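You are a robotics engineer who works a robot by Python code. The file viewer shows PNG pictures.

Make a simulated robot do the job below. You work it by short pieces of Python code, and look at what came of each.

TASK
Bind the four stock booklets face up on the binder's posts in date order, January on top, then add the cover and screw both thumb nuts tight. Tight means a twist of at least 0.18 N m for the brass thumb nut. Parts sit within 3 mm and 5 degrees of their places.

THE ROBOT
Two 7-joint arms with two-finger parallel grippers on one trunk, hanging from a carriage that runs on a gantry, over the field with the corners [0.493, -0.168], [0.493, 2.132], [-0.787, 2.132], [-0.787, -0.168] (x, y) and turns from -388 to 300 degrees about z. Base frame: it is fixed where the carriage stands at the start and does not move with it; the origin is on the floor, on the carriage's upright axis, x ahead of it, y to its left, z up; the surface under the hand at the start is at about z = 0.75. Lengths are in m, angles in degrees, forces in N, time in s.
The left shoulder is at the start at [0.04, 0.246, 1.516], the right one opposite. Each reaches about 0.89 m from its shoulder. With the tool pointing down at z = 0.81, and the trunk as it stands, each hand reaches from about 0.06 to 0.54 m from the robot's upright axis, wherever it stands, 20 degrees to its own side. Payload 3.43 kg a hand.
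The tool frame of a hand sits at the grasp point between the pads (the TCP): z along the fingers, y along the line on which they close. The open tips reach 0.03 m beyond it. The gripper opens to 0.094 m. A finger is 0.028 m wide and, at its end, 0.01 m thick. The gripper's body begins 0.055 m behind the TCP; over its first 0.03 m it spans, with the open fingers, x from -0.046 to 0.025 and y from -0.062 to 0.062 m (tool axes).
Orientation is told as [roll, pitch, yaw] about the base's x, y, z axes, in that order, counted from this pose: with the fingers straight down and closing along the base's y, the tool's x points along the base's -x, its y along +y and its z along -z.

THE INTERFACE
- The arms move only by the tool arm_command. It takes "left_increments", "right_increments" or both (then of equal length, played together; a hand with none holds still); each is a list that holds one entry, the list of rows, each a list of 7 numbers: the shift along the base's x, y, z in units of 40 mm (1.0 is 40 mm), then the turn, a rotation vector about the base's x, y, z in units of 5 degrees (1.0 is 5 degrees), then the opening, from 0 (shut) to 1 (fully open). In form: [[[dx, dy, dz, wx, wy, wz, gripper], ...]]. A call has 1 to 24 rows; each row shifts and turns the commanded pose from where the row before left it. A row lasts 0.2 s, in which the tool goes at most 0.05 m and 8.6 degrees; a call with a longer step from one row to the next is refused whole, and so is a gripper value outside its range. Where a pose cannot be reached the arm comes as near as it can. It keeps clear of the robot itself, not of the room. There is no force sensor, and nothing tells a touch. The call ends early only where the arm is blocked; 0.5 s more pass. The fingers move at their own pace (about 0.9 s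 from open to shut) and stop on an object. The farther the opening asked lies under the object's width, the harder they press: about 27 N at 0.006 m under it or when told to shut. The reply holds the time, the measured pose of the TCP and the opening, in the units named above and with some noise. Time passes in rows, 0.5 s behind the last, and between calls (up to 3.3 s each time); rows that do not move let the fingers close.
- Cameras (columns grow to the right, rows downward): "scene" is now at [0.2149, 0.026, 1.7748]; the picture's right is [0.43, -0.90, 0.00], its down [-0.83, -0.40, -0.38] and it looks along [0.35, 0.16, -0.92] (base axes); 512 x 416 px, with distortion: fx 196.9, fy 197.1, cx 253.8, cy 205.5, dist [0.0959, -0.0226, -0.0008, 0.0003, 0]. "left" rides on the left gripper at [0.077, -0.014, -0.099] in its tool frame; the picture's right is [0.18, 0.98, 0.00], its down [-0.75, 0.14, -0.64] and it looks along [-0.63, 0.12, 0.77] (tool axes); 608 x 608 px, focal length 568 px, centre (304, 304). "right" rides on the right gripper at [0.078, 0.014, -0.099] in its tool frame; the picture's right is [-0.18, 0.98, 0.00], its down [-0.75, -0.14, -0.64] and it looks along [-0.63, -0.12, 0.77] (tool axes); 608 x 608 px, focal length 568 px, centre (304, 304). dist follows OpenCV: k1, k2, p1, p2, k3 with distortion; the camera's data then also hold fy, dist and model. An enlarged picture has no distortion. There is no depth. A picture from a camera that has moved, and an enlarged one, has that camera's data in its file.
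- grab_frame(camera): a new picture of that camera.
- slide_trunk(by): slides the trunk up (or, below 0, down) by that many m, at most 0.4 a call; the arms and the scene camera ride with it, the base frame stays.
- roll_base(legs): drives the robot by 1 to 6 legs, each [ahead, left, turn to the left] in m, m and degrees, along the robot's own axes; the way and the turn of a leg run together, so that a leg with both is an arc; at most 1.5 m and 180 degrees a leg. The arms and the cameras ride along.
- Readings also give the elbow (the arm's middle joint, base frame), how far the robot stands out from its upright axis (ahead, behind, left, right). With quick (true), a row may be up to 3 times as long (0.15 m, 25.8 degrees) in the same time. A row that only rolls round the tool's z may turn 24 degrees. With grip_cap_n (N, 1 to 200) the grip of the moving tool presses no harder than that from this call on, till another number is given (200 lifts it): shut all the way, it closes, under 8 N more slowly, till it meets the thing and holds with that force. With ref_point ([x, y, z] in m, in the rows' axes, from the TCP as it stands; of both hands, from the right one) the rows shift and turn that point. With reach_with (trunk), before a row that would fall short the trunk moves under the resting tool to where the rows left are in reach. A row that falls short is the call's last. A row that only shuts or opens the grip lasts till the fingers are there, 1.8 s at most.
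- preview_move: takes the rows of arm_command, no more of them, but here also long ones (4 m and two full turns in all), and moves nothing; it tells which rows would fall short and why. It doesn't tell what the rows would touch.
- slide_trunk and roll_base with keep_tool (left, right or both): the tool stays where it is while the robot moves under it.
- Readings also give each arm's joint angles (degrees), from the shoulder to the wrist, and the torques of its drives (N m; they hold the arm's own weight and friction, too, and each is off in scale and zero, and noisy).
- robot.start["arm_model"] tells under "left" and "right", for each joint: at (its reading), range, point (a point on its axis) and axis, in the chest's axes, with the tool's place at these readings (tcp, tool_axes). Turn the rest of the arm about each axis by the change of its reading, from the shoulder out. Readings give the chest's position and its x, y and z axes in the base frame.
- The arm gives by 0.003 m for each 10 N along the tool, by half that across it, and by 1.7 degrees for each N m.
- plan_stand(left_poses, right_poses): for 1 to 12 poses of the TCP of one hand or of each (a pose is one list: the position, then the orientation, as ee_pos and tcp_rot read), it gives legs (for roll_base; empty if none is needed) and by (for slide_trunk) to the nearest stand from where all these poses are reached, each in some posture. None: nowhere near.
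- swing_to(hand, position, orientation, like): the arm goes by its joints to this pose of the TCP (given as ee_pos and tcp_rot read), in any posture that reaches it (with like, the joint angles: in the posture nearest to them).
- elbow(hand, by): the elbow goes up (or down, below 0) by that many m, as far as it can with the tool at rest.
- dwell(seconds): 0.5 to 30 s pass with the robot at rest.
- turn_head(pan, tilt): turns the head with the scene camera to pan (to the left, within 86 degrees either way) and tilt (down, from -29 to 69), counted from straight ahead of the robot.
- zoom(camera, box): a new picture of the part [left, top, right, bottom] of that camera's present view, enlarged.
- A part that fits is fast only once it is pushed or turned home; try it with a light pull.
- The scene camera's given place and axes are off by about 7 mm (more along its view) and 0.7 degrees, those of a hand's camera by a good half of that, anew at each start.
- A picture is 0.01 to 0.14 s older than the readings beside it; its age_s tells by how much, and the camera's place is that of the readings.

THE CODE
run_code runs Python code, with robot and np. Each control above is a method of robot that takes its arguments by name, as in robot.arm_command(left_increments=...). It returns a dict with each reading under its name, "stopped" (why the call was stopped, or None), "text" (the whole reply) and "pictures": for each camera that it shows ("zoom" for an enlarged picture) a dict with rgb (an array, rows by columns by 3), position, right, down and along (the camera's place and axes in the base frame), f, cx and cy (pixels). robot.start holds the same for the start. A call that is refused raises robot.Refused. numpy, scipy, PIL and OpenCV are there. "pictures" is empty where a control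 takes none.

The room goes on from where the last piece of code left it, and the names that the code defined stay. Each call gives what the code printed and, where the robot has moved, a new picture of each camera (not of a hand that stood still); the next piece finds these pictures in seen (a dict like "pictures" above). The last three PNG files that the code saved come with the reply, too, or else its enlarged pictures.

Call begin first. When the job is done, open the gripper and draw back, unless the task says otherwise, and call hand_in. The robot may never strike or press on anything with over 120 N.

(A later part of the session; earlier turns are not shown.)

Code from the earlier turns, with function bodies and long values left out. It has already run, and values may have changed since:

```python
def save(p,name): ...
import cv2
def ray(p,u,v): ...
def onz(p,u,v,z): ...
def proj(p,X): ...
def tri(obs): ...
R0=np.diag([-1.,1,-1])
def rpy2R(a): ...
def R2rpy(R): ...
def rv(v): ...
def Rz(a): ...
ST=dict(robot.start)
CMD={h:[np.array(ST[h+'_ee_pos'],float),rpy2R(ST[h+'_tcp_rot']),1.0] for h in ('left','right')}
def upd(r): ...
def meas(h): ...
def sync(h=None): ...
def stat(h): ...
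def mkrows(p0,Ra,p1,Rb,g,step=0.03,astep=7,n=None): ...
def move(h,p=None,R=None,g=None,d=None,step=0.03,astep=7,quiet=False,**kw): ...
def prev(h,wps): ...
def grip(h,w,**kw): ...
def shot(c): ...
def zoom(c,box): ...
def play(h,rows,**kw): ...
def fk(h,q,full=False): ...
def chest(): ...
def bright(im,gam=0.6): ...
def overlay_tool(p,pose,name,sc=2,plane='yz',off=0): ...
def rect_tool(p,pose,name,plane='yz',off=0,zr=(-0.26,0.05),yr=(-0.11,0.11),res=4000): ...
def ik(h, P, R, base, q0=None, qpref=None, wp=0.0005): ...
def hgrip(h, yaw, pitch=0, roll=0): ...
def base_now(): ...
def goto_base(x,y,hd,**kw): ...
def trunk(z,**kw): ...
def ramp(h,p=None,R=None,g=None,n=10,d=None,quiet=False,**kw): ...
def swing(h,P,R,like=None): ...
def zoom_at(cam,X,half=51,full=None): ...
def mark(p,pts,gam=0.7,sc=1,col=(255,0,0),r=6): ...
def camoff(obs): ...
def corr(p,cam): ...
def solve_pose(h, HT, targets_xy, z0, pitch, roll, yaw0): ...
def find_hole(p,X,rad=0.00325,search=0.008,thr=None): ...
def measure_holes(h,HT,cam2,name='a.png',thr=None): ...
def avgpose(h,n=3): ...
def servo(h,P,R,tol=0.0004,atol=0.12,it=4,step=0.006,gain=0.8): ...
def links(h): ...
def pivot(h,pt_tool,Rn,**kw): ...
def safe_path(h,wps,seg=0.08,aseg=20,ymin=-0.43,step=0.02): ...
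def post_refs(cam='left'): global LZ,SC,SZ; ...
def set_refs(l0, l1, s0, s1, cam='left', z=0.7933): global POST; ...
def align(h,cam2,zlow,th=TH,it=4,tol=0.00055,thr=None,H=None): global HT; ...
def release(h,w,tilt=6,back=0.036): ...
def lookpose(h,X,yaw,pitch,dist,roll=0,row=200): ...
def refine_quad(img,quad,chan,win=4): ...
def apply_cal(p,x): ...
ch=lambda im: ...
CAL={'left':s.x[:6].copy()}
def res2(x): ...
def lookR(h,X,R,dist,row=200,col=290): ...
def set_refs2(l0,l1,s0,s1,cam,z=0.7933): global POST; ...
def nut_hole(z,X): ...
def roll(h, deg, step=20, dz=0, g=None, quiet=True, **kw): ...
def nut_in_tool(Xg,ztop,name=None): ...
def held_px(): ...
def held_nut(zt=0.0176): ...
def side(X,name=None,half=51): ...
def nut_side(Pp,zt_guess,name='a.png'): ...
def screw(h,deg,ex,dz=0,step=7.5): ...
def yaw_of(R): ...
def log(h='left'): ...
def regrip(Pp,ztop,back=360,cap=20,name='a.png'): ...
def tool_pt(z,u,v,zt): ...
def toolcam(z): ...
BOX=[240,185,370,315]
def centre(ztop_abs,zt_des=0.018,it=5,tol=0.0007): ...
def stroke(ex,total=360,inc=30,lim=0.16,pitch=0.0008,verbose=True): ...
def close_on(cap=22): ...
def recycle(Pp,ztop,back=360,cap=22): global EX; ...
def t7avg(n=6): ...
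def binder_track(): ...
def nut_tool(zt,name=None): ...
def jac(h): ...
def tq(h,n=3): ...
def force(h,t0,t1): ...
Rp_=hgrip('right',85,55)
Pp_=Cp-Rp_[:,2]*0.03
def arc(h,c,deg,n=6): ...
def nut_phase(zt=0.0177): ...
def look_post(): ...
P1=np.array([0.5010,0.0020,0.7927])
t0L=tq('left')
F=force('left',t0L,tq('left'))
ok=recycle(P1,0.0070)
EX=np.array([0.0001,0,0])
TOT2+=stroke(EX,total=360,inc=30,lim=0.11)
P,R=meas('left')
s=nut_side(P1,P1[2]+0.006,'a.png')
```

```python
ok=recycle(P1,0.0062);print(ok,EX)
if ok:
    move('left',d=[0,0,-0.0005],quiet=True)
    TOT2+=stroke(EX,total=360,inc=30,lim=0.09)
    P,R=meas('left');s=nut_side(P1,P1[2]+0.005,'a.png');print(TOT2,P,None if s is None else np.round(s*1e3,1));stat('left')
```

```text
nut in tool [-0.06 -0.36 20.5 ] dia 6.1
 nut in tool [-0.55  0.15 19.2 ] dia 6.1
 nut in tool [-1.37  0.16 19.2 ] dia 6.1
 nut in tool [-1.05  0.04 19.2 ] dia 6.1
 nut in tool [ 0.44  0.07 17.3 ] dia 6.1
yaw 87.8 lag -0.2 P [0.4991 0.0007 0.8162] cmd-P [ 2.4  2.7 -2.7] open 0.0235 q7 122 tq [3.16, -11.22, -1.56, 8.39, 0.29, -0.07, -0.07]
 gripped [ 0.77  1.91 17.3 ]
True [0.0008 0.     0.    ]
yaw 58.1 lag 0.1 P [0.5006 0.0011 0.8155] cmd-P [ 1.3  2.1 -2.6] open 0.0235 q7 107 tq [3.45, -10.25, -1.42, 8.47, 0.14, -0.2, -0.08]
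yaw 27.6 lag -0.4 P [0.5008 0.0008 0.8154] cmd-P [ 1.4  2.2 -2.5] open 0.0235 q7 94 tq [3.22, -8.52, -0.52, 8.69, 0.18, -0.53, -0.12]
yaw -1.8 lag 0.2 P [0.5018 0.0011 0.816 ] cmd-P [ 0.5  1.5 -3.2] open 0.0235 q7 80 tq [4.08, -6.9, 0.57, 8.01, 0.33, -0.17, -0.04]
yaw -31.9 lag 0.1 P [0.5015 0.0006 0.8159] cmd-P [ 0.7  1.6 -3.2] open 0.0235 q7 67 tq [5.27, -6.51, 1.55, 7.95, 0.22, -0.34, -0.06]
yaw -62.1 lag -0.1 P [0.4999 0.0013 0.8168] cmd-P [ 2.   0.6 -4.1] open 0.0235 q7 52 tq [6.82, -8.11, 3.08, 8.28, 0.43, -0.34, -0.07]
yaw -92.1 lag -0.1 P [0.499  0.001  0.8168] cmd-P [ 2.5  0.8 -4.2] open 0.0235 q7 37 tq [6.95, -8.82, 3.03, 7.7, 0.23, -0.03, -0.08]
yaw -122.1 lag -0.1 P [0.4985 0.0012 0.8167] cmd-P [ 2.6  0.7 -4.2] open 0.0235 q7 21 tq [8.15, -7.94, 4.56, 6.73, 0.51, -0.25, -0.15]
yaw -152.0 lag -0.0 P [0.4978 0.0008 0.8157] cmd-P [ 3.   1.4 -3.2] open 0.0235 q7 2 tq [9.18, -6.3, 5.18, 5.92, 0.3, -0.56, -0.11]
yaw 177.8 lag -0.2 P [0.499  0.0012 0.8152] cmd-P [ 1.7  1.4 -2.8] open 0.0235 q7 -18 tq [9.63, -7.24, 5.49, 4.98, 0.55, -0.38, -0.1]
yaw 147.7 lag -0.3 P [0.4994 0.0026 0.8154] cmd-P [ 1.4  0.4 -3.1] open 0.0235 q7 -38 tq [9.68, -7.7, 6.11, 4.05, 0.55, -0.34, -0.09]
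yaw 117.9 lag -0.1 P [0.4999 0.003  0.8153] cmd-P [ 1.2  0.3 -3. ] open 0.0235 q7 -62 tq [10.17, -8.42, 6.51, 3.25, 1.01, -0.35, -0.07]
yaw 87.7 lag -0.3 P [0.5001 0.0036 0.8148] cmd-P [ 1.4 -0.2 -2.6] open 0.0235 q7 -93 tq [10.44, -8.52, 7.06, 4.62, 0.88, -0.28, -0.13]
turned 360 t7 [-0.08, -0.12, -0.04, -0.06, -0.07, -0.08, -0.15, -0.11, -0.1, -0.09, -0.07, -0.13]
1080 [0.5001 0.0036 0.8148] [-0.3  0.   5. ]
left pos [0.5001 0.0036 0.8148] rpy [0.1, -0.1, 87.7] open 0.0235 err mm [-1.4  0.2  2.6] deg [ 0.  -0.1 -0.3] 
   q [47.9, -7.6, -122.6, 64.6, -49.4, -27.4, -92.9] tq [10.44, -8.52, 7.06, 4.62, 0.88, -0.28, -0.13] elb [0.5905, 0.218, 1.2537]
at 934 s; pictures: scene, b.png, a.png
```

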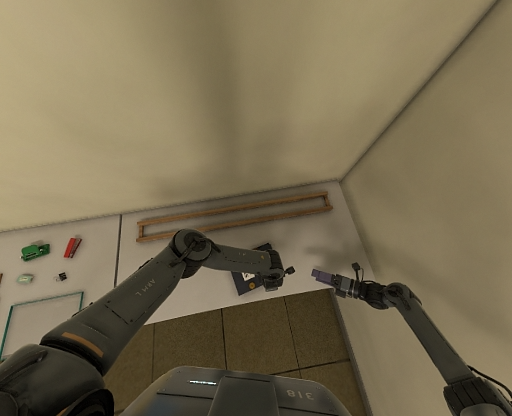

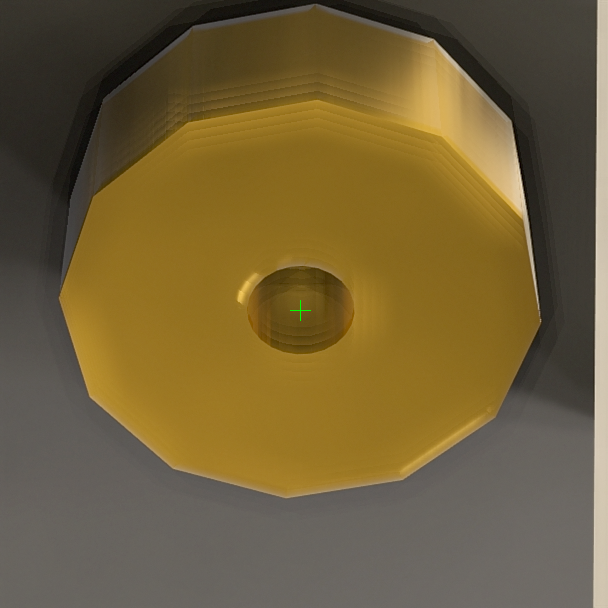

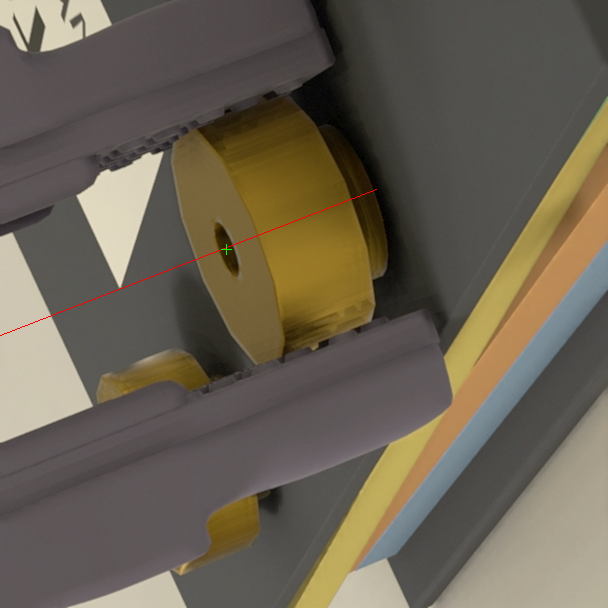

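```python
move('left',d=[0,0,0.001],quiet=True)
move('left',g=0.46,quiet=True)
move('left',d=[-0.0003,-0.001,0.001],quiet=True)
r=roll('left',-360,step=15);stat('left')
print(Pp_,R2rpy(Rp_))
move('right',g=0.0,quiet=True)
Rh=hgrip('right',101.6,55);Ph=np.array([0.615,-0.020,0.84])
wps=[([0.60,-0.17,0.87],Rh),(Ph,Rh)]
print(prev('right',wps)['text'])
```

```text
left pos [0.499  0.0006 0.8193] rpy [0.0, 0.1, 88.3] open 0.0434 err mm [-2.2 -1.8  5.1] deg [-0.2 -0.2  0.3] 
   q [-7.6, -9.2, -47.5, 69.2, 32.2, -67.5, 119.8] tq [2.73, -10.67, -2.01, 8.73, 0.4, -0.06, -0.1] elb [0.3375, 0.2796, 1.1566]
[ 0.5745 -0.0531  0.8131] [-35.   0. 175.]
every row is in reach
every row is in reach
at 943 s; pictures: scene, right, left
```

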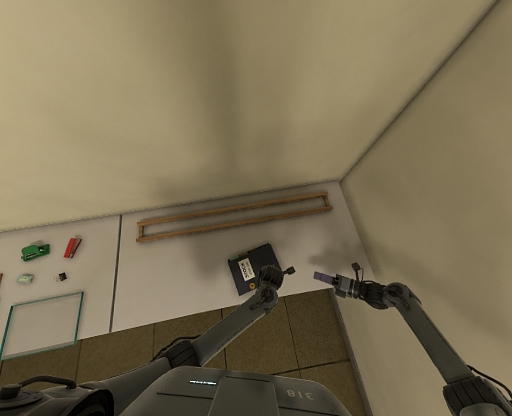

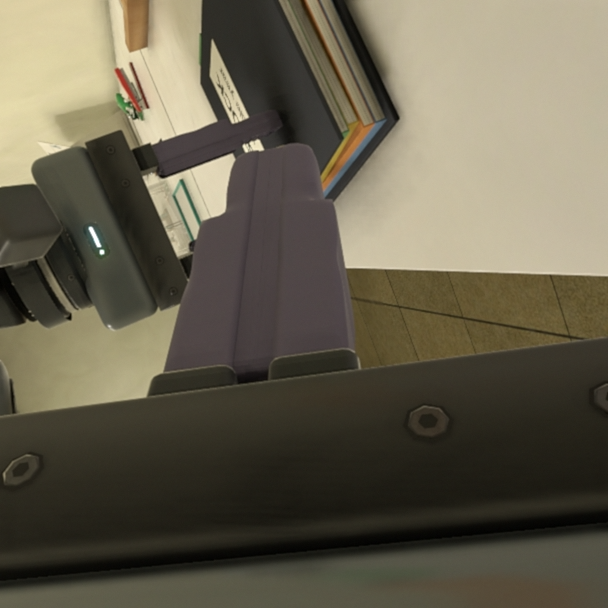

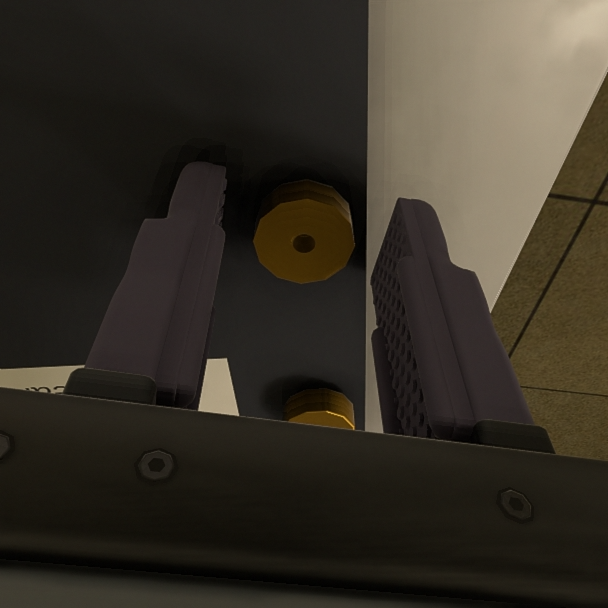

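```python
Rh=hgrip('right',110,55);Ph=np.array([0.633,-0.019,0.83])
ok=safe_path('right',[([0.62,-0.18,0.87],Rh),(Ph+[0,0,0.015],Rh),(Ph,Rh)])
print(ok)
```

```text
right pos [ 0.6308 -0.02    0.8313] rpy [-35.1, 0.3, -160.3] open 0.0 err mm [-2.2 -1.   1.3] deg [ 0.2 -0.2 -0.3] 
   q [38.3, 7.8, -69.2, 34.3, -64.1, -1.3, -115.9] tq [14.37, -0.73, 4.36, 3.35, -0.64, 0.32, 0.26] elb [0.4644, -0.1994, 1.2273]
True
at 951 s; pictures: scene, right
```

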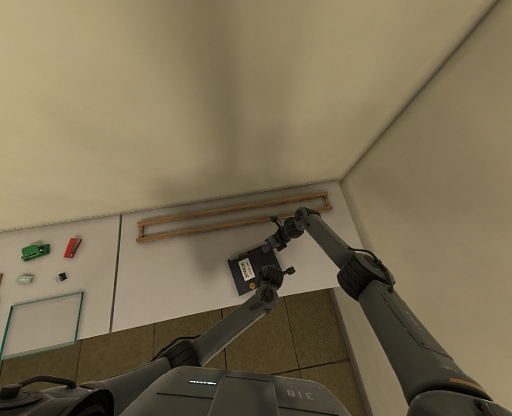

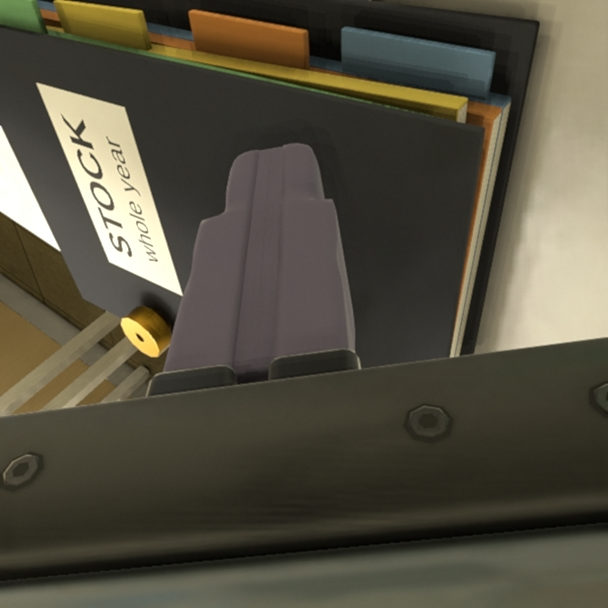

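```python
s=corr(seen['right'],'right')
Cn=onz(s,484,128,0.7835);Ce=onz(s,0,28,0.7835);print(Cn,Ce)
u_=np.array([np.cos(np.radians(13)),np.sin(np.radians(13)),0]);w_=np.array([u_[1],-u_[0],0])
P,R=meas('right');tip=P+0.03*R[:,2]
for n_,X in (('corner',Cn),('edge',Ce),('tip',tip)): print(n_,round((X-P1)@u_,4),round((X-P1)@w_,4))
```

```text
[ 0.6511 -0.0353  0.7835] [0.6098 0.1437 0.7835]
corner 0.1378 0.0701
edge 0.1379 -0.1136
tip 0.1196 0.0335
at 951 s; pictures: none, as the robot has not moved
```

```python
move('right',p=Ph-0.004*u_+[0,0,-0.012],step=0.004)
t0R=tq('right')
for i in range(9):
    move('right',d=[0,0,-0.0015],quiet=True)
    F=force('right',t0R,tq('right'));P,R=meas('right');print(i,np.round(CMD['right'][0],4),P,np.round(F[:3],1))
    if F[2]>11 or CMD['right'][0][2]<0.8065: break
```

```text
right pos [ 0.6263 -0.0193  0.8196] rpy [-35.1, 0.2, -160.3] open 0.0 err mm [-2.8  0.6  1.6] deg [ 0.2 -0.2 -0.3] 
   q [38.4, 5.6, -70.8, 29.2, -62.8, 0.9, -118.2] tq [14.97, -1.19, 3.67, 3.31, -0.77, 0.24, 0.3] elb [0.4659, -0.1883, 1.23]
0 [ 0.6291 -0.0199  0.8165] [ 0.6264 -0.018   0.8164] [0.  0.2 0. ]
1 [ 0.6291 -0.0199  0.815 ] [ 0.6277 -0.0196  0.8156] [ 0.2 -0.2  0.4]
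2 [ 0.6291 -0.0199  0.8135] [ 0.6269 -0.0187  0.8151] [-0.6 -0.7  0.9]
3 [ 0.6291 -0.0199  0.812 ] [ 0.6277 -0.0183  0.8138] [-1.7 -0.4  4.8]
4 [ 0.6291 -0.0199  0.8105] [ 0.6272 -0.0185  0.8139] [-3.  -0.4  9.2]
5 [ 0.6291 -0.0199  0.809 ] [ 0.6273 -0.0185  0.8137] [-3.6 -0.5 10.2]
6 [ 0.6291 -0.0199  0.8075] [ 0.6283 -0.0199  0.812 ] [-5.3 -1.2 15.5]
at 968 s; pictures: scene, right
```

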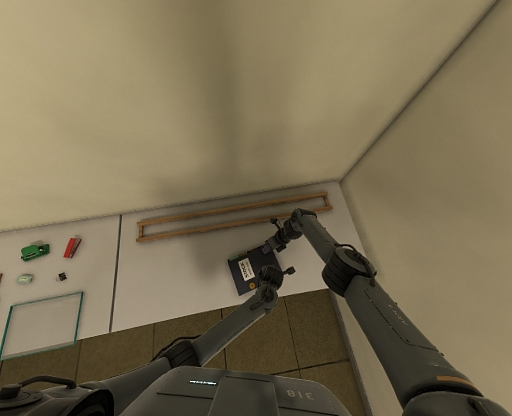

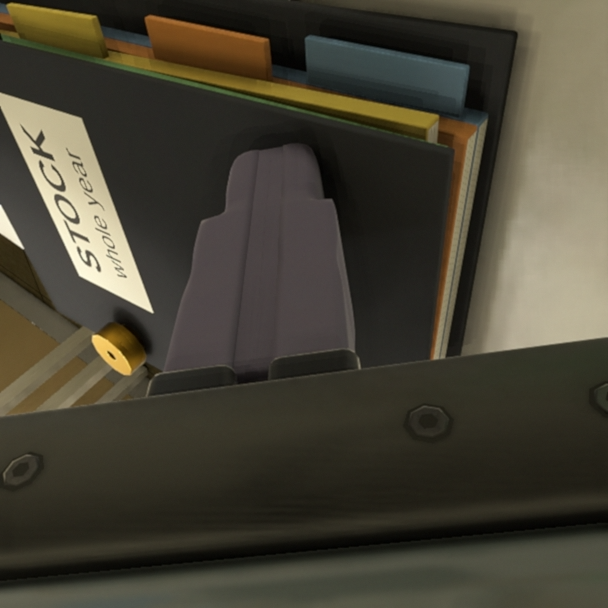

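```python
v=centre(P1[2]+0.0054,zt_des=0.0182,it=4,tol=0.0008);print(v)
close_on(200)
P,R=meas('left');v,dia=nut_tool(P[2]-P1[2]-0.0054,'a.png');print(v*1e3,nut_phase());EX=np.array([v[0],0,0])
print('free t7',t7avg(4))
TOT2+=stroke(EX,total=180,inc=20,lim=0.33)
print(TOT2,nut_phase(),t7avg(4))
```

```text
nut in tool [ 0.12 -0.9  20.  ] dia 6.1
 nut in tool [-0.45 -0.07 19.1 ] dia 6.1
[-0.0005 -0.0001  0.0191]
yaw 88.0 lag -0.0 P [0.5007 0.0006 0.8175] cmd-P [ 1.1  1.7 -4.2] open 0.0232 q7 122 tq [2.92, -10.39, -1.28, 8.56, 0.51, -0.2, -0.06]
[-0.2739  2.064  19.4   ] (np.float64(23.0), array([ 0.6, -0.1]))
free t7 -0.065
yaw 68.2 lag 0.2 P [ 0.5005 -0.0002  0.8174] cmd-P [ 1.2  2.5 -4.1] open 0.0232 q7 112 tq [3.35, -9.13, -1.25, 8.69, 0.39, -0.26, -0.1]
yaw 47.8 lag -0.2 P [ 0.5006 -0.0002  0.8173] cmd-P [ 1.   2.5 -4.1] open 0.0232 q7 102 tq [2.85, -10.56, -1.64, 8.74, -0.12, -0.31, -0.11]
yaw 27.9 lag -0.1 P [ 0.5007 -0.0002  0.8173] cmd-P [ 0.8  2.6 -4.1] open 0.0232 q7 95 tq [2.71, -9.22, -1.17, 8.92, -0.09, -0.56, -0.11]
yaw 8.1 lag 0.1 P [ 0.5007 -0.0003  0.8173] cmd-P [ 0.8  2.8 -4.2] open 0.0232 q7 86 tq [3.32, -8.57, -0.68, 8.54, -0.14, -0.47, -0.08]
yaw -12.3 lag -0.3 P [ 0.5007 -0.0004  0.8172] cmd-P [ 0.8  3.  -4.1] open 0.0232 q7 75 tq [3.65, -7.4, 0.14, 8.14, -0.03, -0.4, -0.06]
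yaw -32.2 lag -0.2 P [ 0.5007 -0.0004  0.8172] cmd-P [ 0.8  3.1 -4.2] open 0.0232 q7 66 tq [4.11, -7.48, 0.38, 8.25, -0.12, -0.34, -0.06]
yaw -52.2 lag -0.2 P [ 0.5007 -0.0005  0.8171] cmd-P [ 0.9  3.3 -4.1] open 0.0232 q7 58 tq [4.43, -6.8, 1.27, 7.77, -0.23, -0.26, -0.07]
yaw -72.5 lag -0.5 P [ 0.5006 -0.0005  0.8171] cmd-P [ 1.1  3.3 -4.2] open 0.0232 q7 48 tq [5.74, -6.32, 2.23, 7.68, -0.06, -0.33, -0.12]
yaw -92.3 lag -0.3 P [ 0.5005 -0.0004  0.817 ] cmd-P [ 1.3  3.2 -4.1] open 0.0232 q7 38 tq [5.86, -7.24, 2.31, 7.55, -0.3, -0.25, -0.08]
turned 180 t7 [-0.1, -0.11, -0.11, -0.08, -0.06, -0.06, -0.07, -0.12, -0.08]
1260 (np.float64(23.6), array([ 0.5, -0. ])) -0.08750000000000001
at 984 s; pictures: scene, left, b.png, a.png
```

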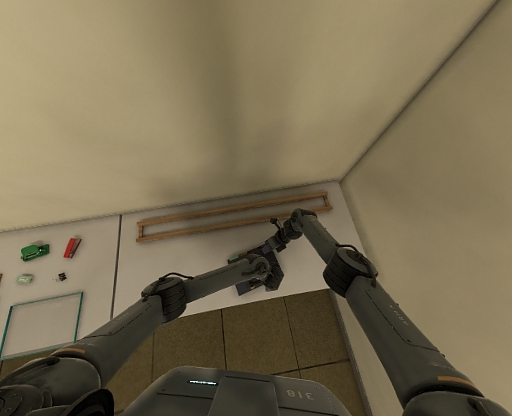

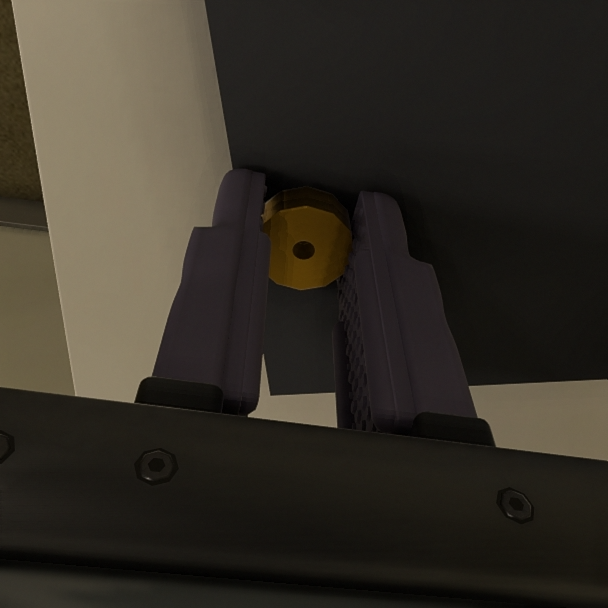

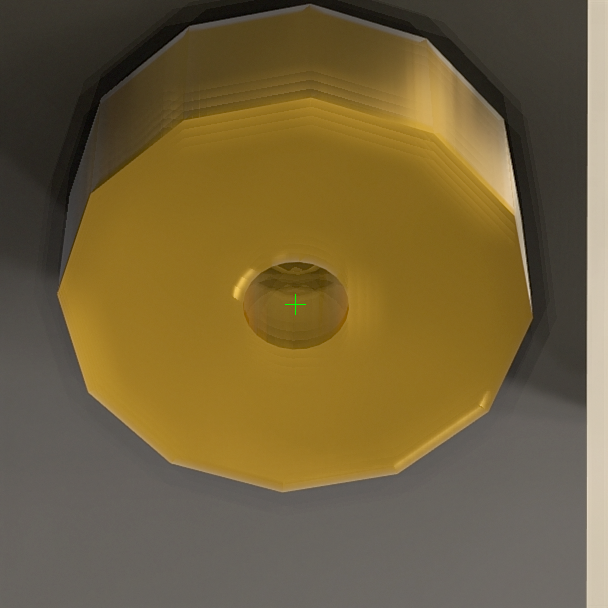

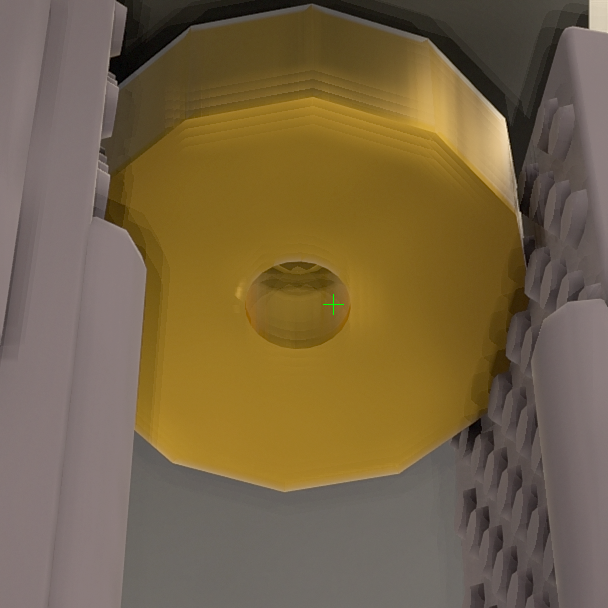

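```python
def half(ztop,inc=20,lim=0.33,total=180,back=180):
    global EX,TOT2
    move('left',g=0.46,quiet=True)
    r=roll('left',-back,step=15)
    if r.get('bad'): return
    v=centre(P1[2]+ztop,zt_des=0.0186,it=3,tol=0.0008)
    if v is None or np.hypot(*v[:2])>0.002: print('off');return
    close_on(200)
    P,R=meas('left');v,dia=nut_tool(P[2]-P1[2]-ztop,'a.png');print(v*1e3,nut_phase());EX=np.array([v[0],0,0])
    TOT2+=stroke(EX,total=total,inc=inc,lim=lim)
    print(TOT2,nut_phase(),t7avg(4))
half(0.005)
```

```text
nut in tool [-0.57 -0.72 19.2 ] dia 6.1
 nut in tool [ 0.51 -0.44 18.6 ] dia 6.1
yaw 87.8 lag -0.2 P [0.5012 0.0011 0.8164] cmd-P [ 1.   2.  -3.8] open 0.0232 q7 123 tq [2.32, -10.24, -1.58, 7.98, 0.44, -0.4, -0.05]
[ 0.3304  1.9367 18.7   ] (np.float64(23.6), array([ 0.7, -0.1]))
yaw 67.9 lag -0.1 P [0.5013 0.0011 0.8164] cmd-P [ 1.   2.  -3.8] open 0.0232 q7 113 tq [3.57, -9.97, -1.35, 9.01, 0.2, -0.08, -0.13]
yaw 47.7 lag -0.3 P [0.5009 0.0012 0.817 ] cmd-P [ 1.5  1.9 -4.5] open 0.0232 q7 103 tq [3.16, -10.63, -1.73, 8.71, -0.07, -0.25, -0.14]
yaw 27.8 lag -0.2 P [0.501  0.0012 0.817 ] cmd-P [ 1.5  1.8 -4.5] open 0.0232 q7 93 tq [3.28, -8.51, -0.86, 8.84, 0.12, -0.48, -0.07]
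yaw 8.0 lag -0.0 P [0.5011 0.0011 0.817 ] cmd-P [ 1.4  1.8 -4.6] open 0.0232 q7 86 tq [3.3, -7.89, -0.36, 8.01, 0.01, -0.43, -0.1]
yaw -11.9 lag 0.1 P [0.5012 0.001  0.8169] cmd-P [ 1.3  1.7 -4.5] open 0.0232 q7 76 tq [3.64, -6.14, 0.36, 7.1, 0.1, -0.37, -0.12]
yaw -32.1 lag -0.1 P [0.5012 0.0009 0.8169] cmd-P [ 1.3  1.7 -4.6] open 0.0232 q7 66 tq [4.22, -6.76, 0.92, 7.93, -0.07, -0.37, -0.09]
yaw -52.1 lag -0.1 P [0.5012 0.0008 0.8169] cmd-P [ 1.2  1.8 -4.6] open 0.0232 q7 56 tq [4.6, -7.03, 1.23, 8.04, -0.19, -0.32, -0.1]
yaw -72.2 lag -0.2 P [0.5018 0.0012 0.8159] cmd-P [ 0.5  1.3 -3.7] open 0.0232 q7 48 tq [5.25, -7.08, 1.58, 7.22, -0.43, -0.37, -0.17]
yaw -91.9 lag 0.1 P [0.5016 0.0012 0.8159] cmd-P [ 0.6  1.3 -3.7] open 0.0232 q7 38 tq [5.49, -6.96, 2.26, 7.11, -0.54, -0.29, -0.13]
turned 180 t7 [-0.13, -0.14, -0.07, -0.1, -0.12, -0.09, -0.1, -0.17, -0.13]
1440 (np.float64(24.2), array([ 0.6, -0. ])) -0.10999999999999999
at 1003 s; pictures: scene, b.png, a.png
```

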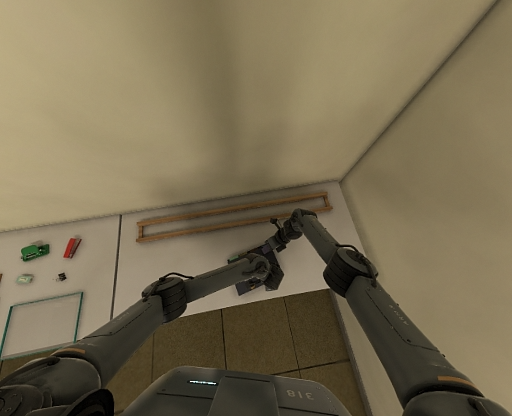

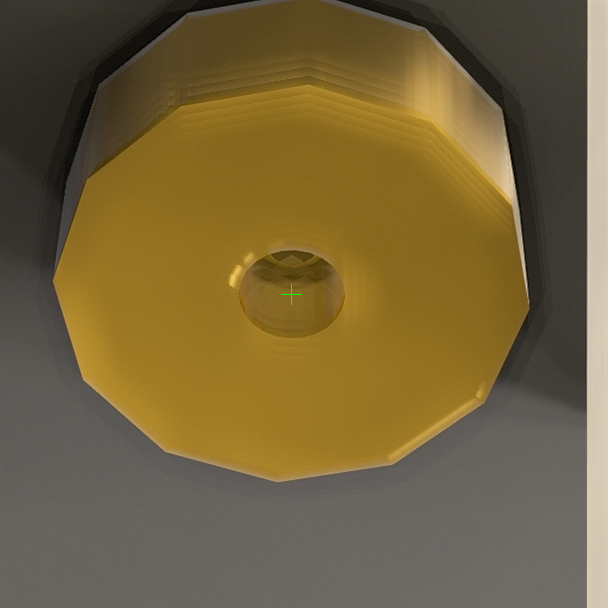

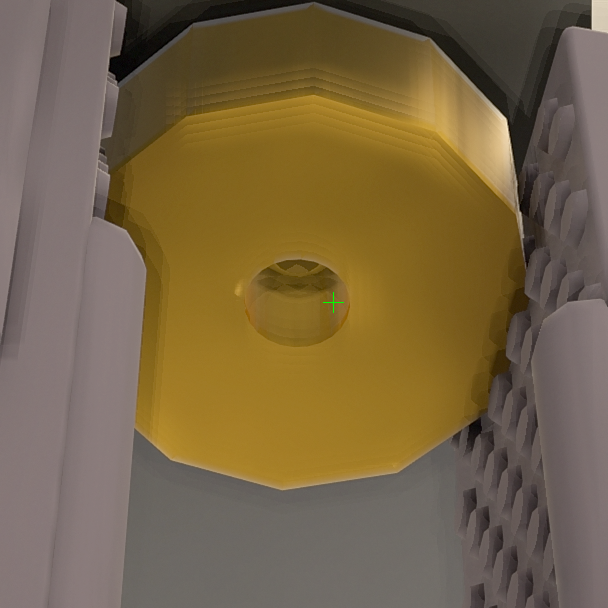

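```python
half(0.0047,inc=15,lim=0.31)
stat('right')
```

```text
nut in tool [ 0.05 -0.66 19.  ] dia 6.1
yaw 87.8 lag -0.2 P [0.5017 0.0015 0.817 ] cmd-P [ 0.5  1.  -4.8] open 0.0231 q7 123 tq [2.3, -11.9, -2.24, 8.31, 0.21, -0.35, -0.07]
[-0.1058  1.8938 19.6   ] (np.float64(23.4), array([ 0.9, -0.2]))
yaw 73.2 lag 0.2 P [0.5017 0.0015 0.817 ] cmd-P [ 0.5  1.  -4.8] open 0.0231 q7 116 tq [2.88, -11.56, -2.47, 8.9, -0.09, -0.35, -0.15]
yaw 58.2 lag 0.2 P [0.5017 0.0015 0.817 ] cmd-P [ 0.4  1.  -4.9] open 0.0231 q7 108 tq [2.66, -9.72, -1.73, 8.56, 0.08, -0.64, -0.13]
yaw 42.9 lag -0.1 P [0.5018 0.0015 0.817 ] cmd-P [ 0.3  1.  -4.9] open 0.0231 q7 101 tq [2.84, -9.1, -1.16, 8.65, -0.03, -0.5, -0.21]
yaw 27.9 lag -0.1 P [0.5018 0.0015 0.817 ] cmd-P [ 0.3  1.  -4.9] open 0.0231 q7 93 tq [3.25, -9.85, -1.36, 8.84, -0.15, -0.3, -0.15]
yaw 12.8 lag -0.2 P [0.5017 0.0015 0.8169] cmd-P [ 0.4  1.1 -4.9] open 0.0231 q7 88 tq [3.19, -9.11, -0.76, 8.99, -0.25, -0.11, -0.21]
yaw -2.1 lag -0.1 P [0.5017 0.0014 0.8169] cmd-P [ 0.4  1.2 -4.9] open 0.0231 q7 80 tq [3.73, -9.3, -0.4, 8.7, -0.29, -0.06, -0.23]
yaw -16.8 lag 0.2 P [0.5016 0.0015 0.8169] cmd-P [ 0.5  1.1 -4.9] open 0.0231 q7 73 tq [3.83, -8.71, -0.09, 8.43, -0.2, -0.06, -0.16]
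yaw -31.8 lag 0.2 P [0.5016 0.0015 0.8169] cmd-P [ 0.5  1.1 -5. ] open 0.0231 q7 66 tq [4.4, -7.85, 0.39, 8.19, -0.21, -0.2, -0.23]
yaw -46.8 lag 0.2 P [0.5014 0.0016 0.8168] cmd-P [ 0.7  1.1 -4.9] open 0.0231 q7 61 tq [3.86, -7.64, 0.45, 7.44, -0.62, -0.42, -0.26]
yaw -62.0 lag -0.0 P [0.5015 0.0016 0.8168] cmd-P [ 0.6  1.1 -4.9] open 0.0231 q7 53 tq [4.95, -6.95, 1.25, 8.06, -0.45, -0.21, -0.28]
yaw -76.7 lag 0.3 P [0.5015 0.0017 0.8168] cmd-P [ 0.7  1.  -5. ] open 0.0231 q7 46 tq [5.37, -6.28, 1.95, 6.69, -0.32, -0.27, -0.27]
yaw -91.9 lag 0.1 P [0.5015 0.0018 0.8168] cmd-P [ 0.7  0.9 -5. ] open 0.0231 q7 38 tq [5.72, -6.63, 1.92, 6.84, -0.29, -0.12, -0.25]
turned 180 t7 [-0.15, -0.13, -0.21, -0.15, -0.21, -0.23, -0.16, -0.23, -0.26, -0.28, -0.27, -0.25]
1620 (np.float64(22.6), array([ 0.6, -0.1])) -0.10749999999999998
right pos [ 0.6287 -0.0184  0.8127] rpy [-35.4, 0.2, -160.1] open 0.0 err mm [-0.4  1.5  5.2] deg [ 0.4 -0.1 -0.1] 
   q [40.5, 1.3, -75.7, 20.3, -61.8, 7.2, -119.9] tq [12.68, -0.22, 1.71, 0.03, 0.77, -0.99, 0.27] elb [0.4787, -0.1614, 1.2377]
at 1021 s; pictures: scene, b.png, a.png
```

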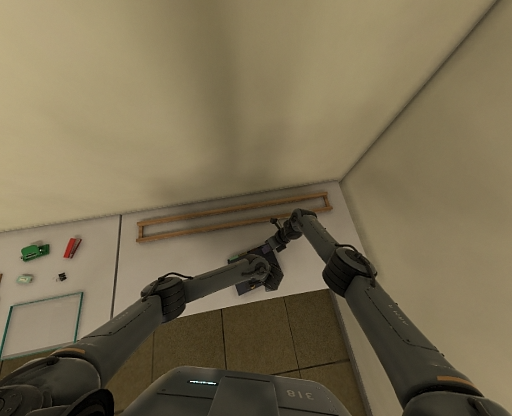

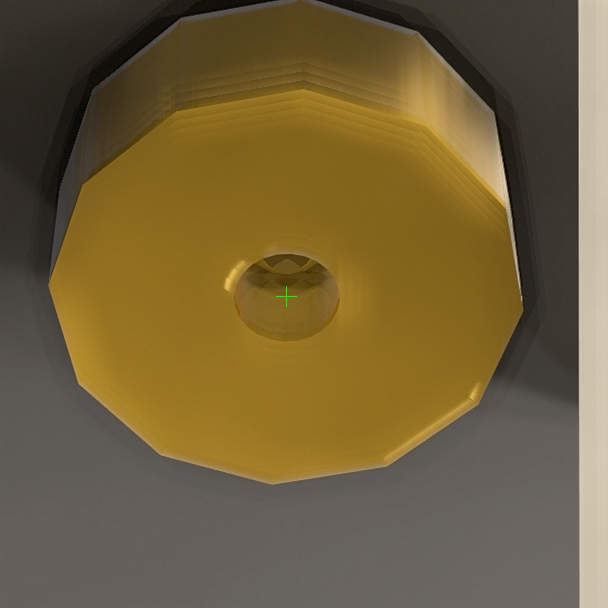

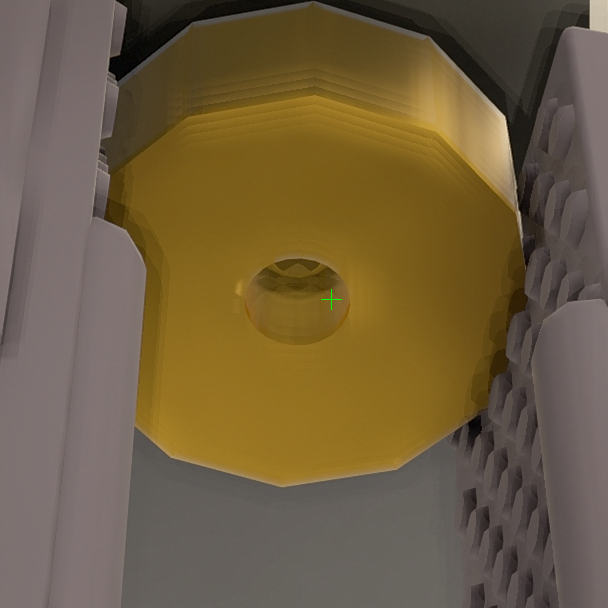

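```python
move('left',g=0.46,quiet=True)
r=roll('left',-135,step=15)
v=centre(P1[2]+0.0044,zt_des=0.0186,it=3,tol=0.0008);print(v)
close_on(200)
P,R=meas('left');v,dia=nut_tool(P[2]-P1[2]-0.0044,'a.png');print(v*1e3,nut_phase());EX=np.array([v[0],0,0])
sr0=shot('right')
for i in range(8):
    r=screw('left',10,EX,dz=0);t7=ST['left_joint torques'][6];log();TOT2+=10
    print('   phase',nut_phase(),'t7 rest',round(t7avg(2),3))
    if r.get('bad') or t7<-0.42 or ST['left_opening']>0.0243: break
save(bright(zoom('left',BOX)['rgb'],0.7),'a.png')
sr1=shot('right');save(np.hstack([bright(sr0['rgb'],0.7),bright(sr1['rgb'],0.7)]),'b.png')
```

```text
nut in tool [-0.93 -0.4  19.7 ] dia 6.0
 nut in tool [-0.07 -0.08 17.7 ] dia 5.9
[-0.0001 -0.0001  0.0177]
yaw 42.8 lag -0.2 P [0.5016 0.0024 0.8163] cmd-P [ 1.2  0.5 -5. ] open 0.0231 q7 101 tq [3.01, -10.12, -1.56, 8.81, 0.13, -0.22, -0.04]
[-0.2535  1.7763 19.2   ] (np.float64(7.3), array([ 0.2, -0.1]))
yaw 33.4 lag 0.4 P [0.5017 0.0024 0.8163] cmd-P [ 1.1  0.5 -5. ] open 0.0231 q7 97 tq [4.36, -9.38, -0.66, 9.31, 0.05, -0.03, -0.27]
   phase (np.float64(7.3), array([ 0.2, -0. ])) t7 rest -0.17
yaw 23.3 lag 0.3 P [0.5019 0.0025 0.8163] cmd-P [ 0.8  0.5 -5. ] open 0.0241 q7 92 tq [3.76, -8.98, -0.61, 8.72, -0.15, -0.25, -0.35]
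   phase (np.float64(1.1), array([ 0.5, -0. ])) t7 rest -0.305
yaw 13.1 lag 0.1 P [0.5018 0.0008 0.8164] cmd-P [ 0.9  2.2 -5.1] open 0.0248 q7 86 tq [3.51, -9.26, -0.7, 8.51, -0.18, -0.13, -0.24]
   phase (np.float64(21.0), array([ 1. , -0.1])) t7 rest -0.19
at 1034 s; pictures: scene, left, a.png, b.png
```

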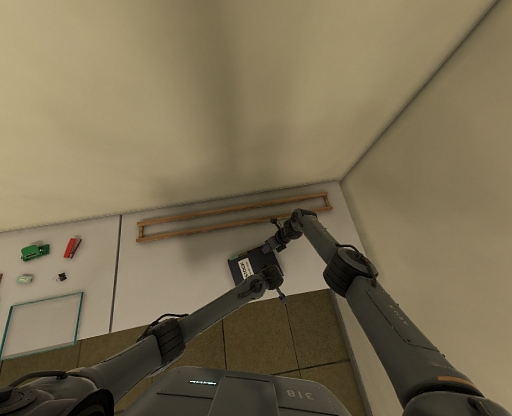

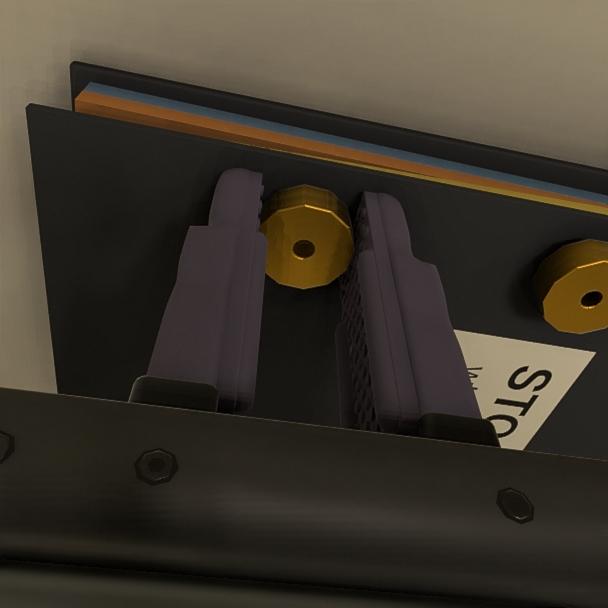

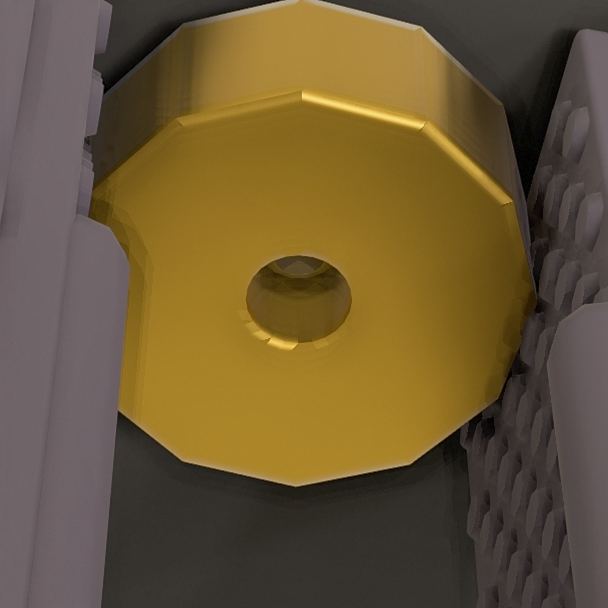

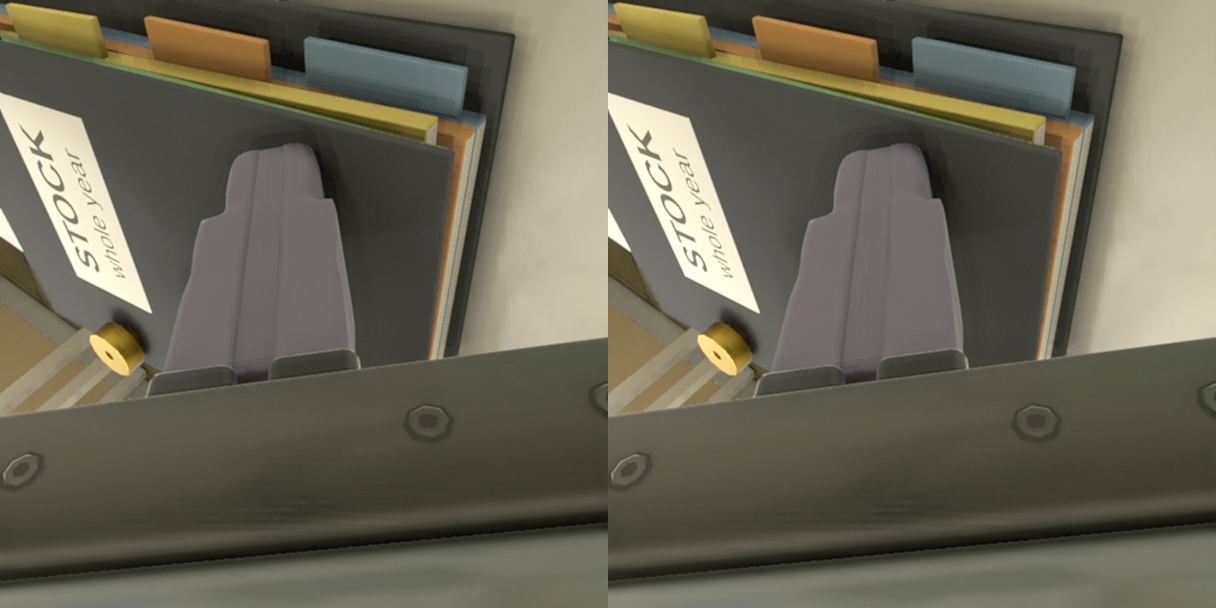

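```python
for i in range(9):
    r=screw('left',5,EX,dz=0);t7=ST['left_joint torques'][6]
    ph=nut_phase()[0];yw=yaw_of(meas('left')[1])
    print('yaw %.1f'%yw,'open',ST['left_opening'],'t7',t7,'phase',ph,'abs',round((ph-yw)%30,1),'rest',round(t7avg(2),3))
    if r.get('bad') or t7<-0.45: break
move('left',g=0.5,quiet=True);upd(robot.dwell(seconds=0.5))
print('free',t7avg(4),nut_phase(),yaw_of(meas('left')[1]))
move('left',d=[0,0,0.04],step=0.015)
```

```text
yaw 8.3 open 0.0248 t7 -0.18 phase 16.1 abs 7.8 rest -0.165
yaw 3.0 open 0.0253 t7 -0.15 phase 10.6 abs 7.6 rest -0.125
yaw -2.2 open 0.0246 t7 -0.07 phase 5.7 abs 7.9 rest -0.065
yaw -7.3 open 0.0241 t7 -0.06 phase 0.4 abs 7.7 rest -0.045
yaw -12.0 open 0.0236 t7 -0.08 phase 26.0 abs 8.0 rest -0.025
yaw -16.1 open 0.0239 t7 -0.4 phase 22.1 abs 8.2 rest -0.37
yaw -21.7 open 0.0241 t7 -0.29 phase 16.3 abs 8.0 rest -0.265
yaw -26.9 open 0.0245 t7 -0.29 phase 10.7 abs 7.6 rest -0.27
yaw -31.9 open 0.0248 t7 -0.26 phase 5.5 abs 7.4 rest -0.205
free -0.060000000000000005 (np.float64(5.5), array([0. , 0.5])) -32.0
left pos [0.5025 0.002  0.855 ] rpy [-0.3, 0.0, -32.0] open 0.0468 err mm [-0.2 -1.2  3.7] deg [-0.   0.2 -0. ] 
   q [4.4, 3.9, -57.3, 79.1, -27.2, -76.6, 66.5] tq [4.88, -8.92, 1.24, 8.65, 0.23, -0.13, -0.08] elb [0.4215, 0.3379, 1.1497]
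at 1052 s; pictures: scene, left, 1773_zoom.png, 1777_zoom.png, 1786_zoom.png
```

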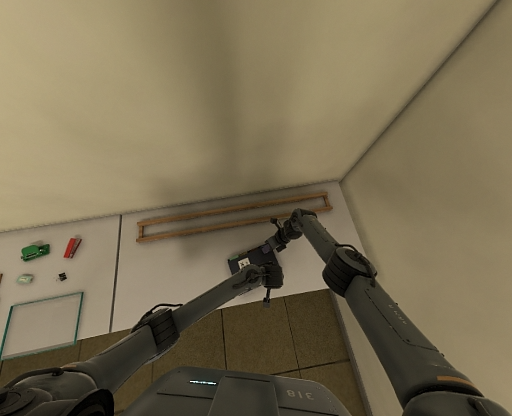

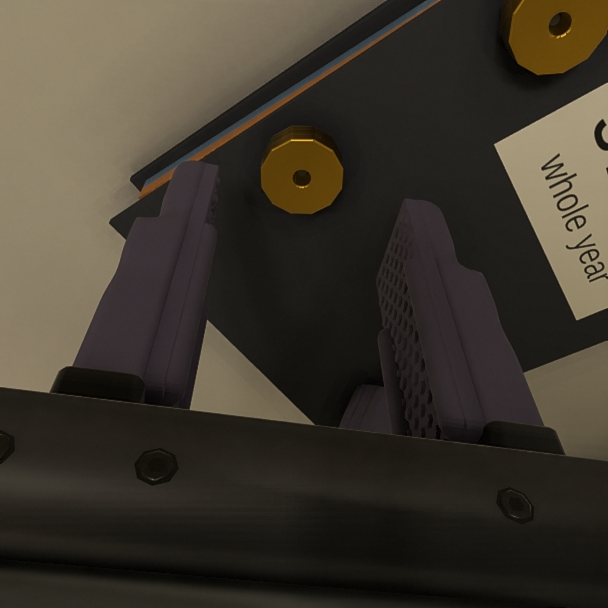

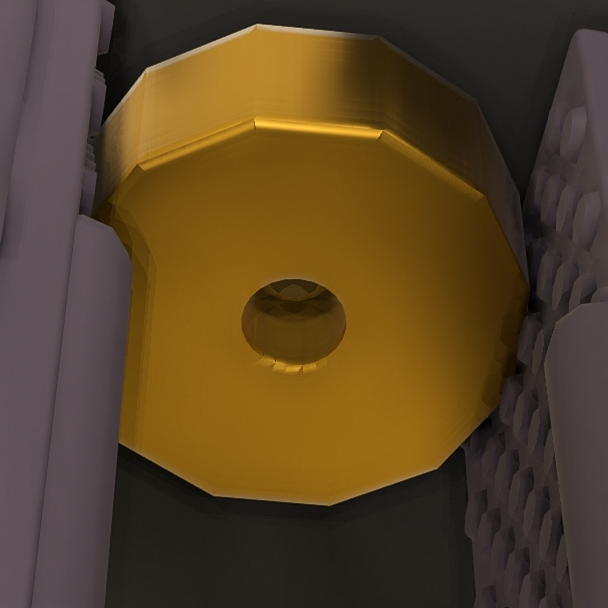

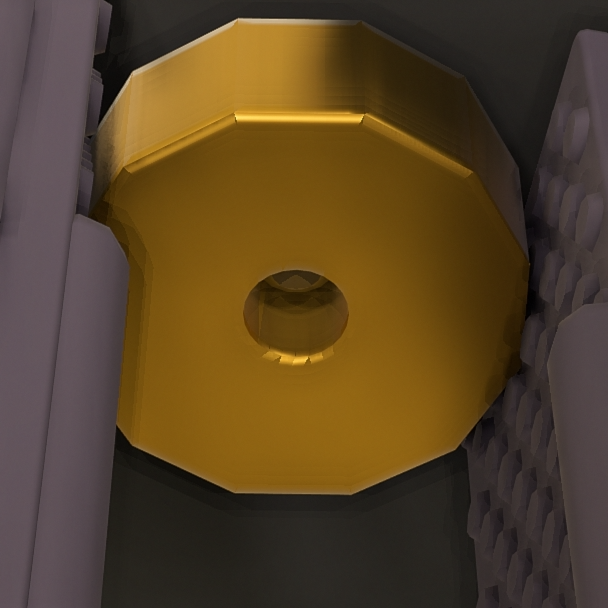

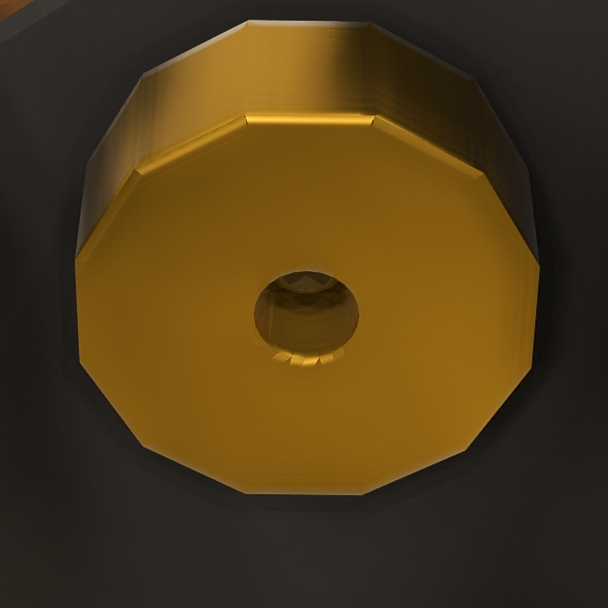

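```python
N1=np.array([0.4825,0.080,0.7975])
move('left',p=[0.484,0.081,0.85],R=Rz(10)@R0,step=0.02,astep=5)
z=apply_cal(zoom_at('left',N1,half=80),CAL['left']);e=nut_hole(z,N1);im=mark(z,[N1]);cv2.ellipse(im,e,(0,255,0),1);save(im,'a.png')
print(onz(z,e[0][0]+.5,e[0][1]+.5,0.7975))
```

```text
left pos [0.4848 0.0789 0.8553] rpy [-0.3, 0.3, 9.9] open 0.0468 err mm [ 0.8 -2.1  5.3] deg [-0.3  0.2 -0.1] 
   q [-7.2, 13.6, -53.5, 92.9, -11.4, -77.2, 90.5] tq [2.51, -3.8, 0.67, 9.17, 0.24, -0.09, -0.08] elb [0.374, 0.4074, 1.1558]
[0.4847 0.08   0.7975]
at 1054 s; pictures: scene, left, a.png
```

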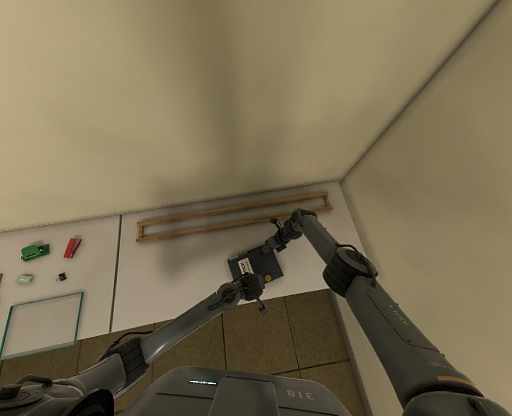

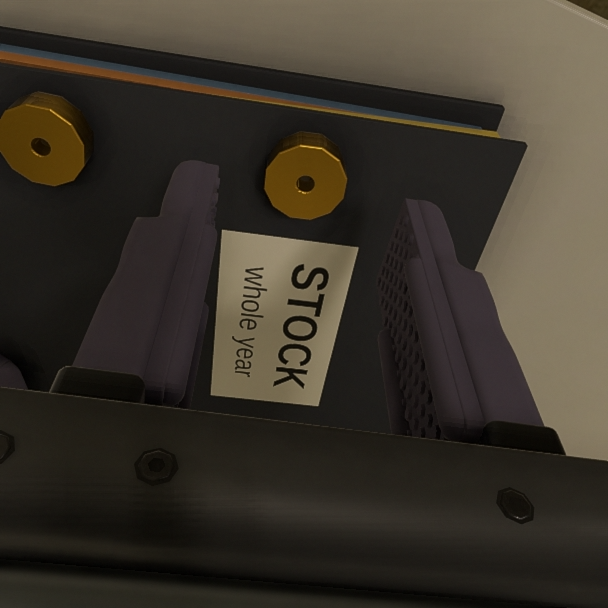

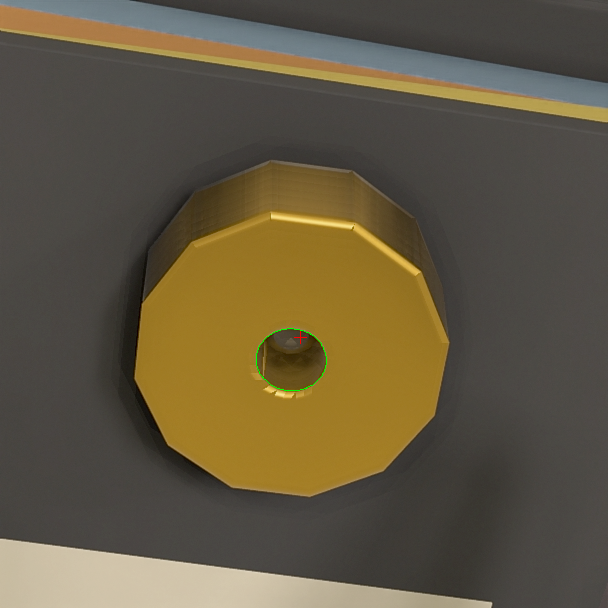

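```python
servo('left',[0.4842,0.080,0.826],Rz(27)@R0,it=2)
move('left',d=[0,0,-0.009],step=0.004)
v=centre(0.7975,zt_des=0.0186,it=4,tol=0.0008);print(v)
if v is not None and np.hypot(*v[:2])<0.0015:
    close_on(200)
    P,R=meas('left');v,dia=nut_tool(P[2]-0.7975,'a.png');EX=np.array([v[0],0,0]);ph=nut_phase()[0];print(v*1e3,'abs',round((ph-yaw_of(R))%30,1))
    for i in range(10):
        r=screw('left',4,EX,dz=0);t7=ST['left_joint torques'][6]
        ph=nut_phase()[0];yw=yaw_of(meas('left')[1])
        print('yaw %.1f'%yw,'open',ST['left_opening'],'t7',t7,'phase',ph,'abs',round((ph-yw)%30,1),'rest',round(t7avg(2),3))
        if r.get('bad') or t7<-0.45: break
```

```text
servo 1 err mm [ 0.75 -0.6  -1.7 ] deg [ 0.   -0.22  0.2 ] cmd-meas [ 0.8  2.1 -4.2]
left pos [0.4831 0.0796 0.8153] rpy [-0.1, -0.2, 27.2] open 0.0468 err mm [-2.6 -1.9  4.2] deg [-0.3  0.1 -0.1] 
   q [-7.1, 11.0, -54.4, 84.3, -1.1, -71.1, 98.0] tq [2.96, -5.5, 0.68, 8.59, 0.26, -0.12, -0.11] elb [0.3683, 0.3915, 1.1526]
 nut in tool [-0.87 -0.33 17.9 ] dia 6.0
 nut in tool [-0.58  0.18 18.1 ] dia 6.0
[-0.0006  0.0002  0.0181]
yaw 27.0 lag -0.3 P [0.4835 0.0785 0.8153] cmd-P [ 2.8  3.1 -3.8] open 0.0238 q7 98 tq [3.33, -5.5, 1.01, 9.25, 0.49, 0.1, -0.06]
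[ 0.0405  1.6734 17.8   ] abs 2.4
yaw 23.0 open 0.0234 t7 -0.12 phase 25.5 abs 2.5 rest -0.105
yaw 19.8 open 0.0232 t7 -0.33 phase 22.3 abs 2.5 rest -0.315
yaw 15.8 open 0.0239 t7 -0.39 phase 18.6 abs 2.8 rest -0.36
yaw 12.0 open 0.0242 t7 -0.32 phase 14.9 abs 2.9 rest -0.28
yaw 7.7 open 0.0246 t7 -0.28 phase 10.6 abs 2.9 rest -0.255
yaw 3.8 open 0.0246 t7 -0.25 phase 6.5 abs 2.7 rest -0.23
yaw -0.6 open 0.0247 t7 -0.23 phase 2.5 abs 3.1 rest -0.175
yaw -4.6 open 0.0248 t7 -0.2 phase 28.4 abs 3.0 rest -0.16
yaw -8.7 open 0.0247 t7 -0.12 phase 24.2 abs 2.9 rest -0.1
yaw -12.7 open 0.0245 t7 -0.11 phase 20.3 abs 3.0 rest -0.1
at 1079 s; pictures: scene, left, b.png, a.png
```

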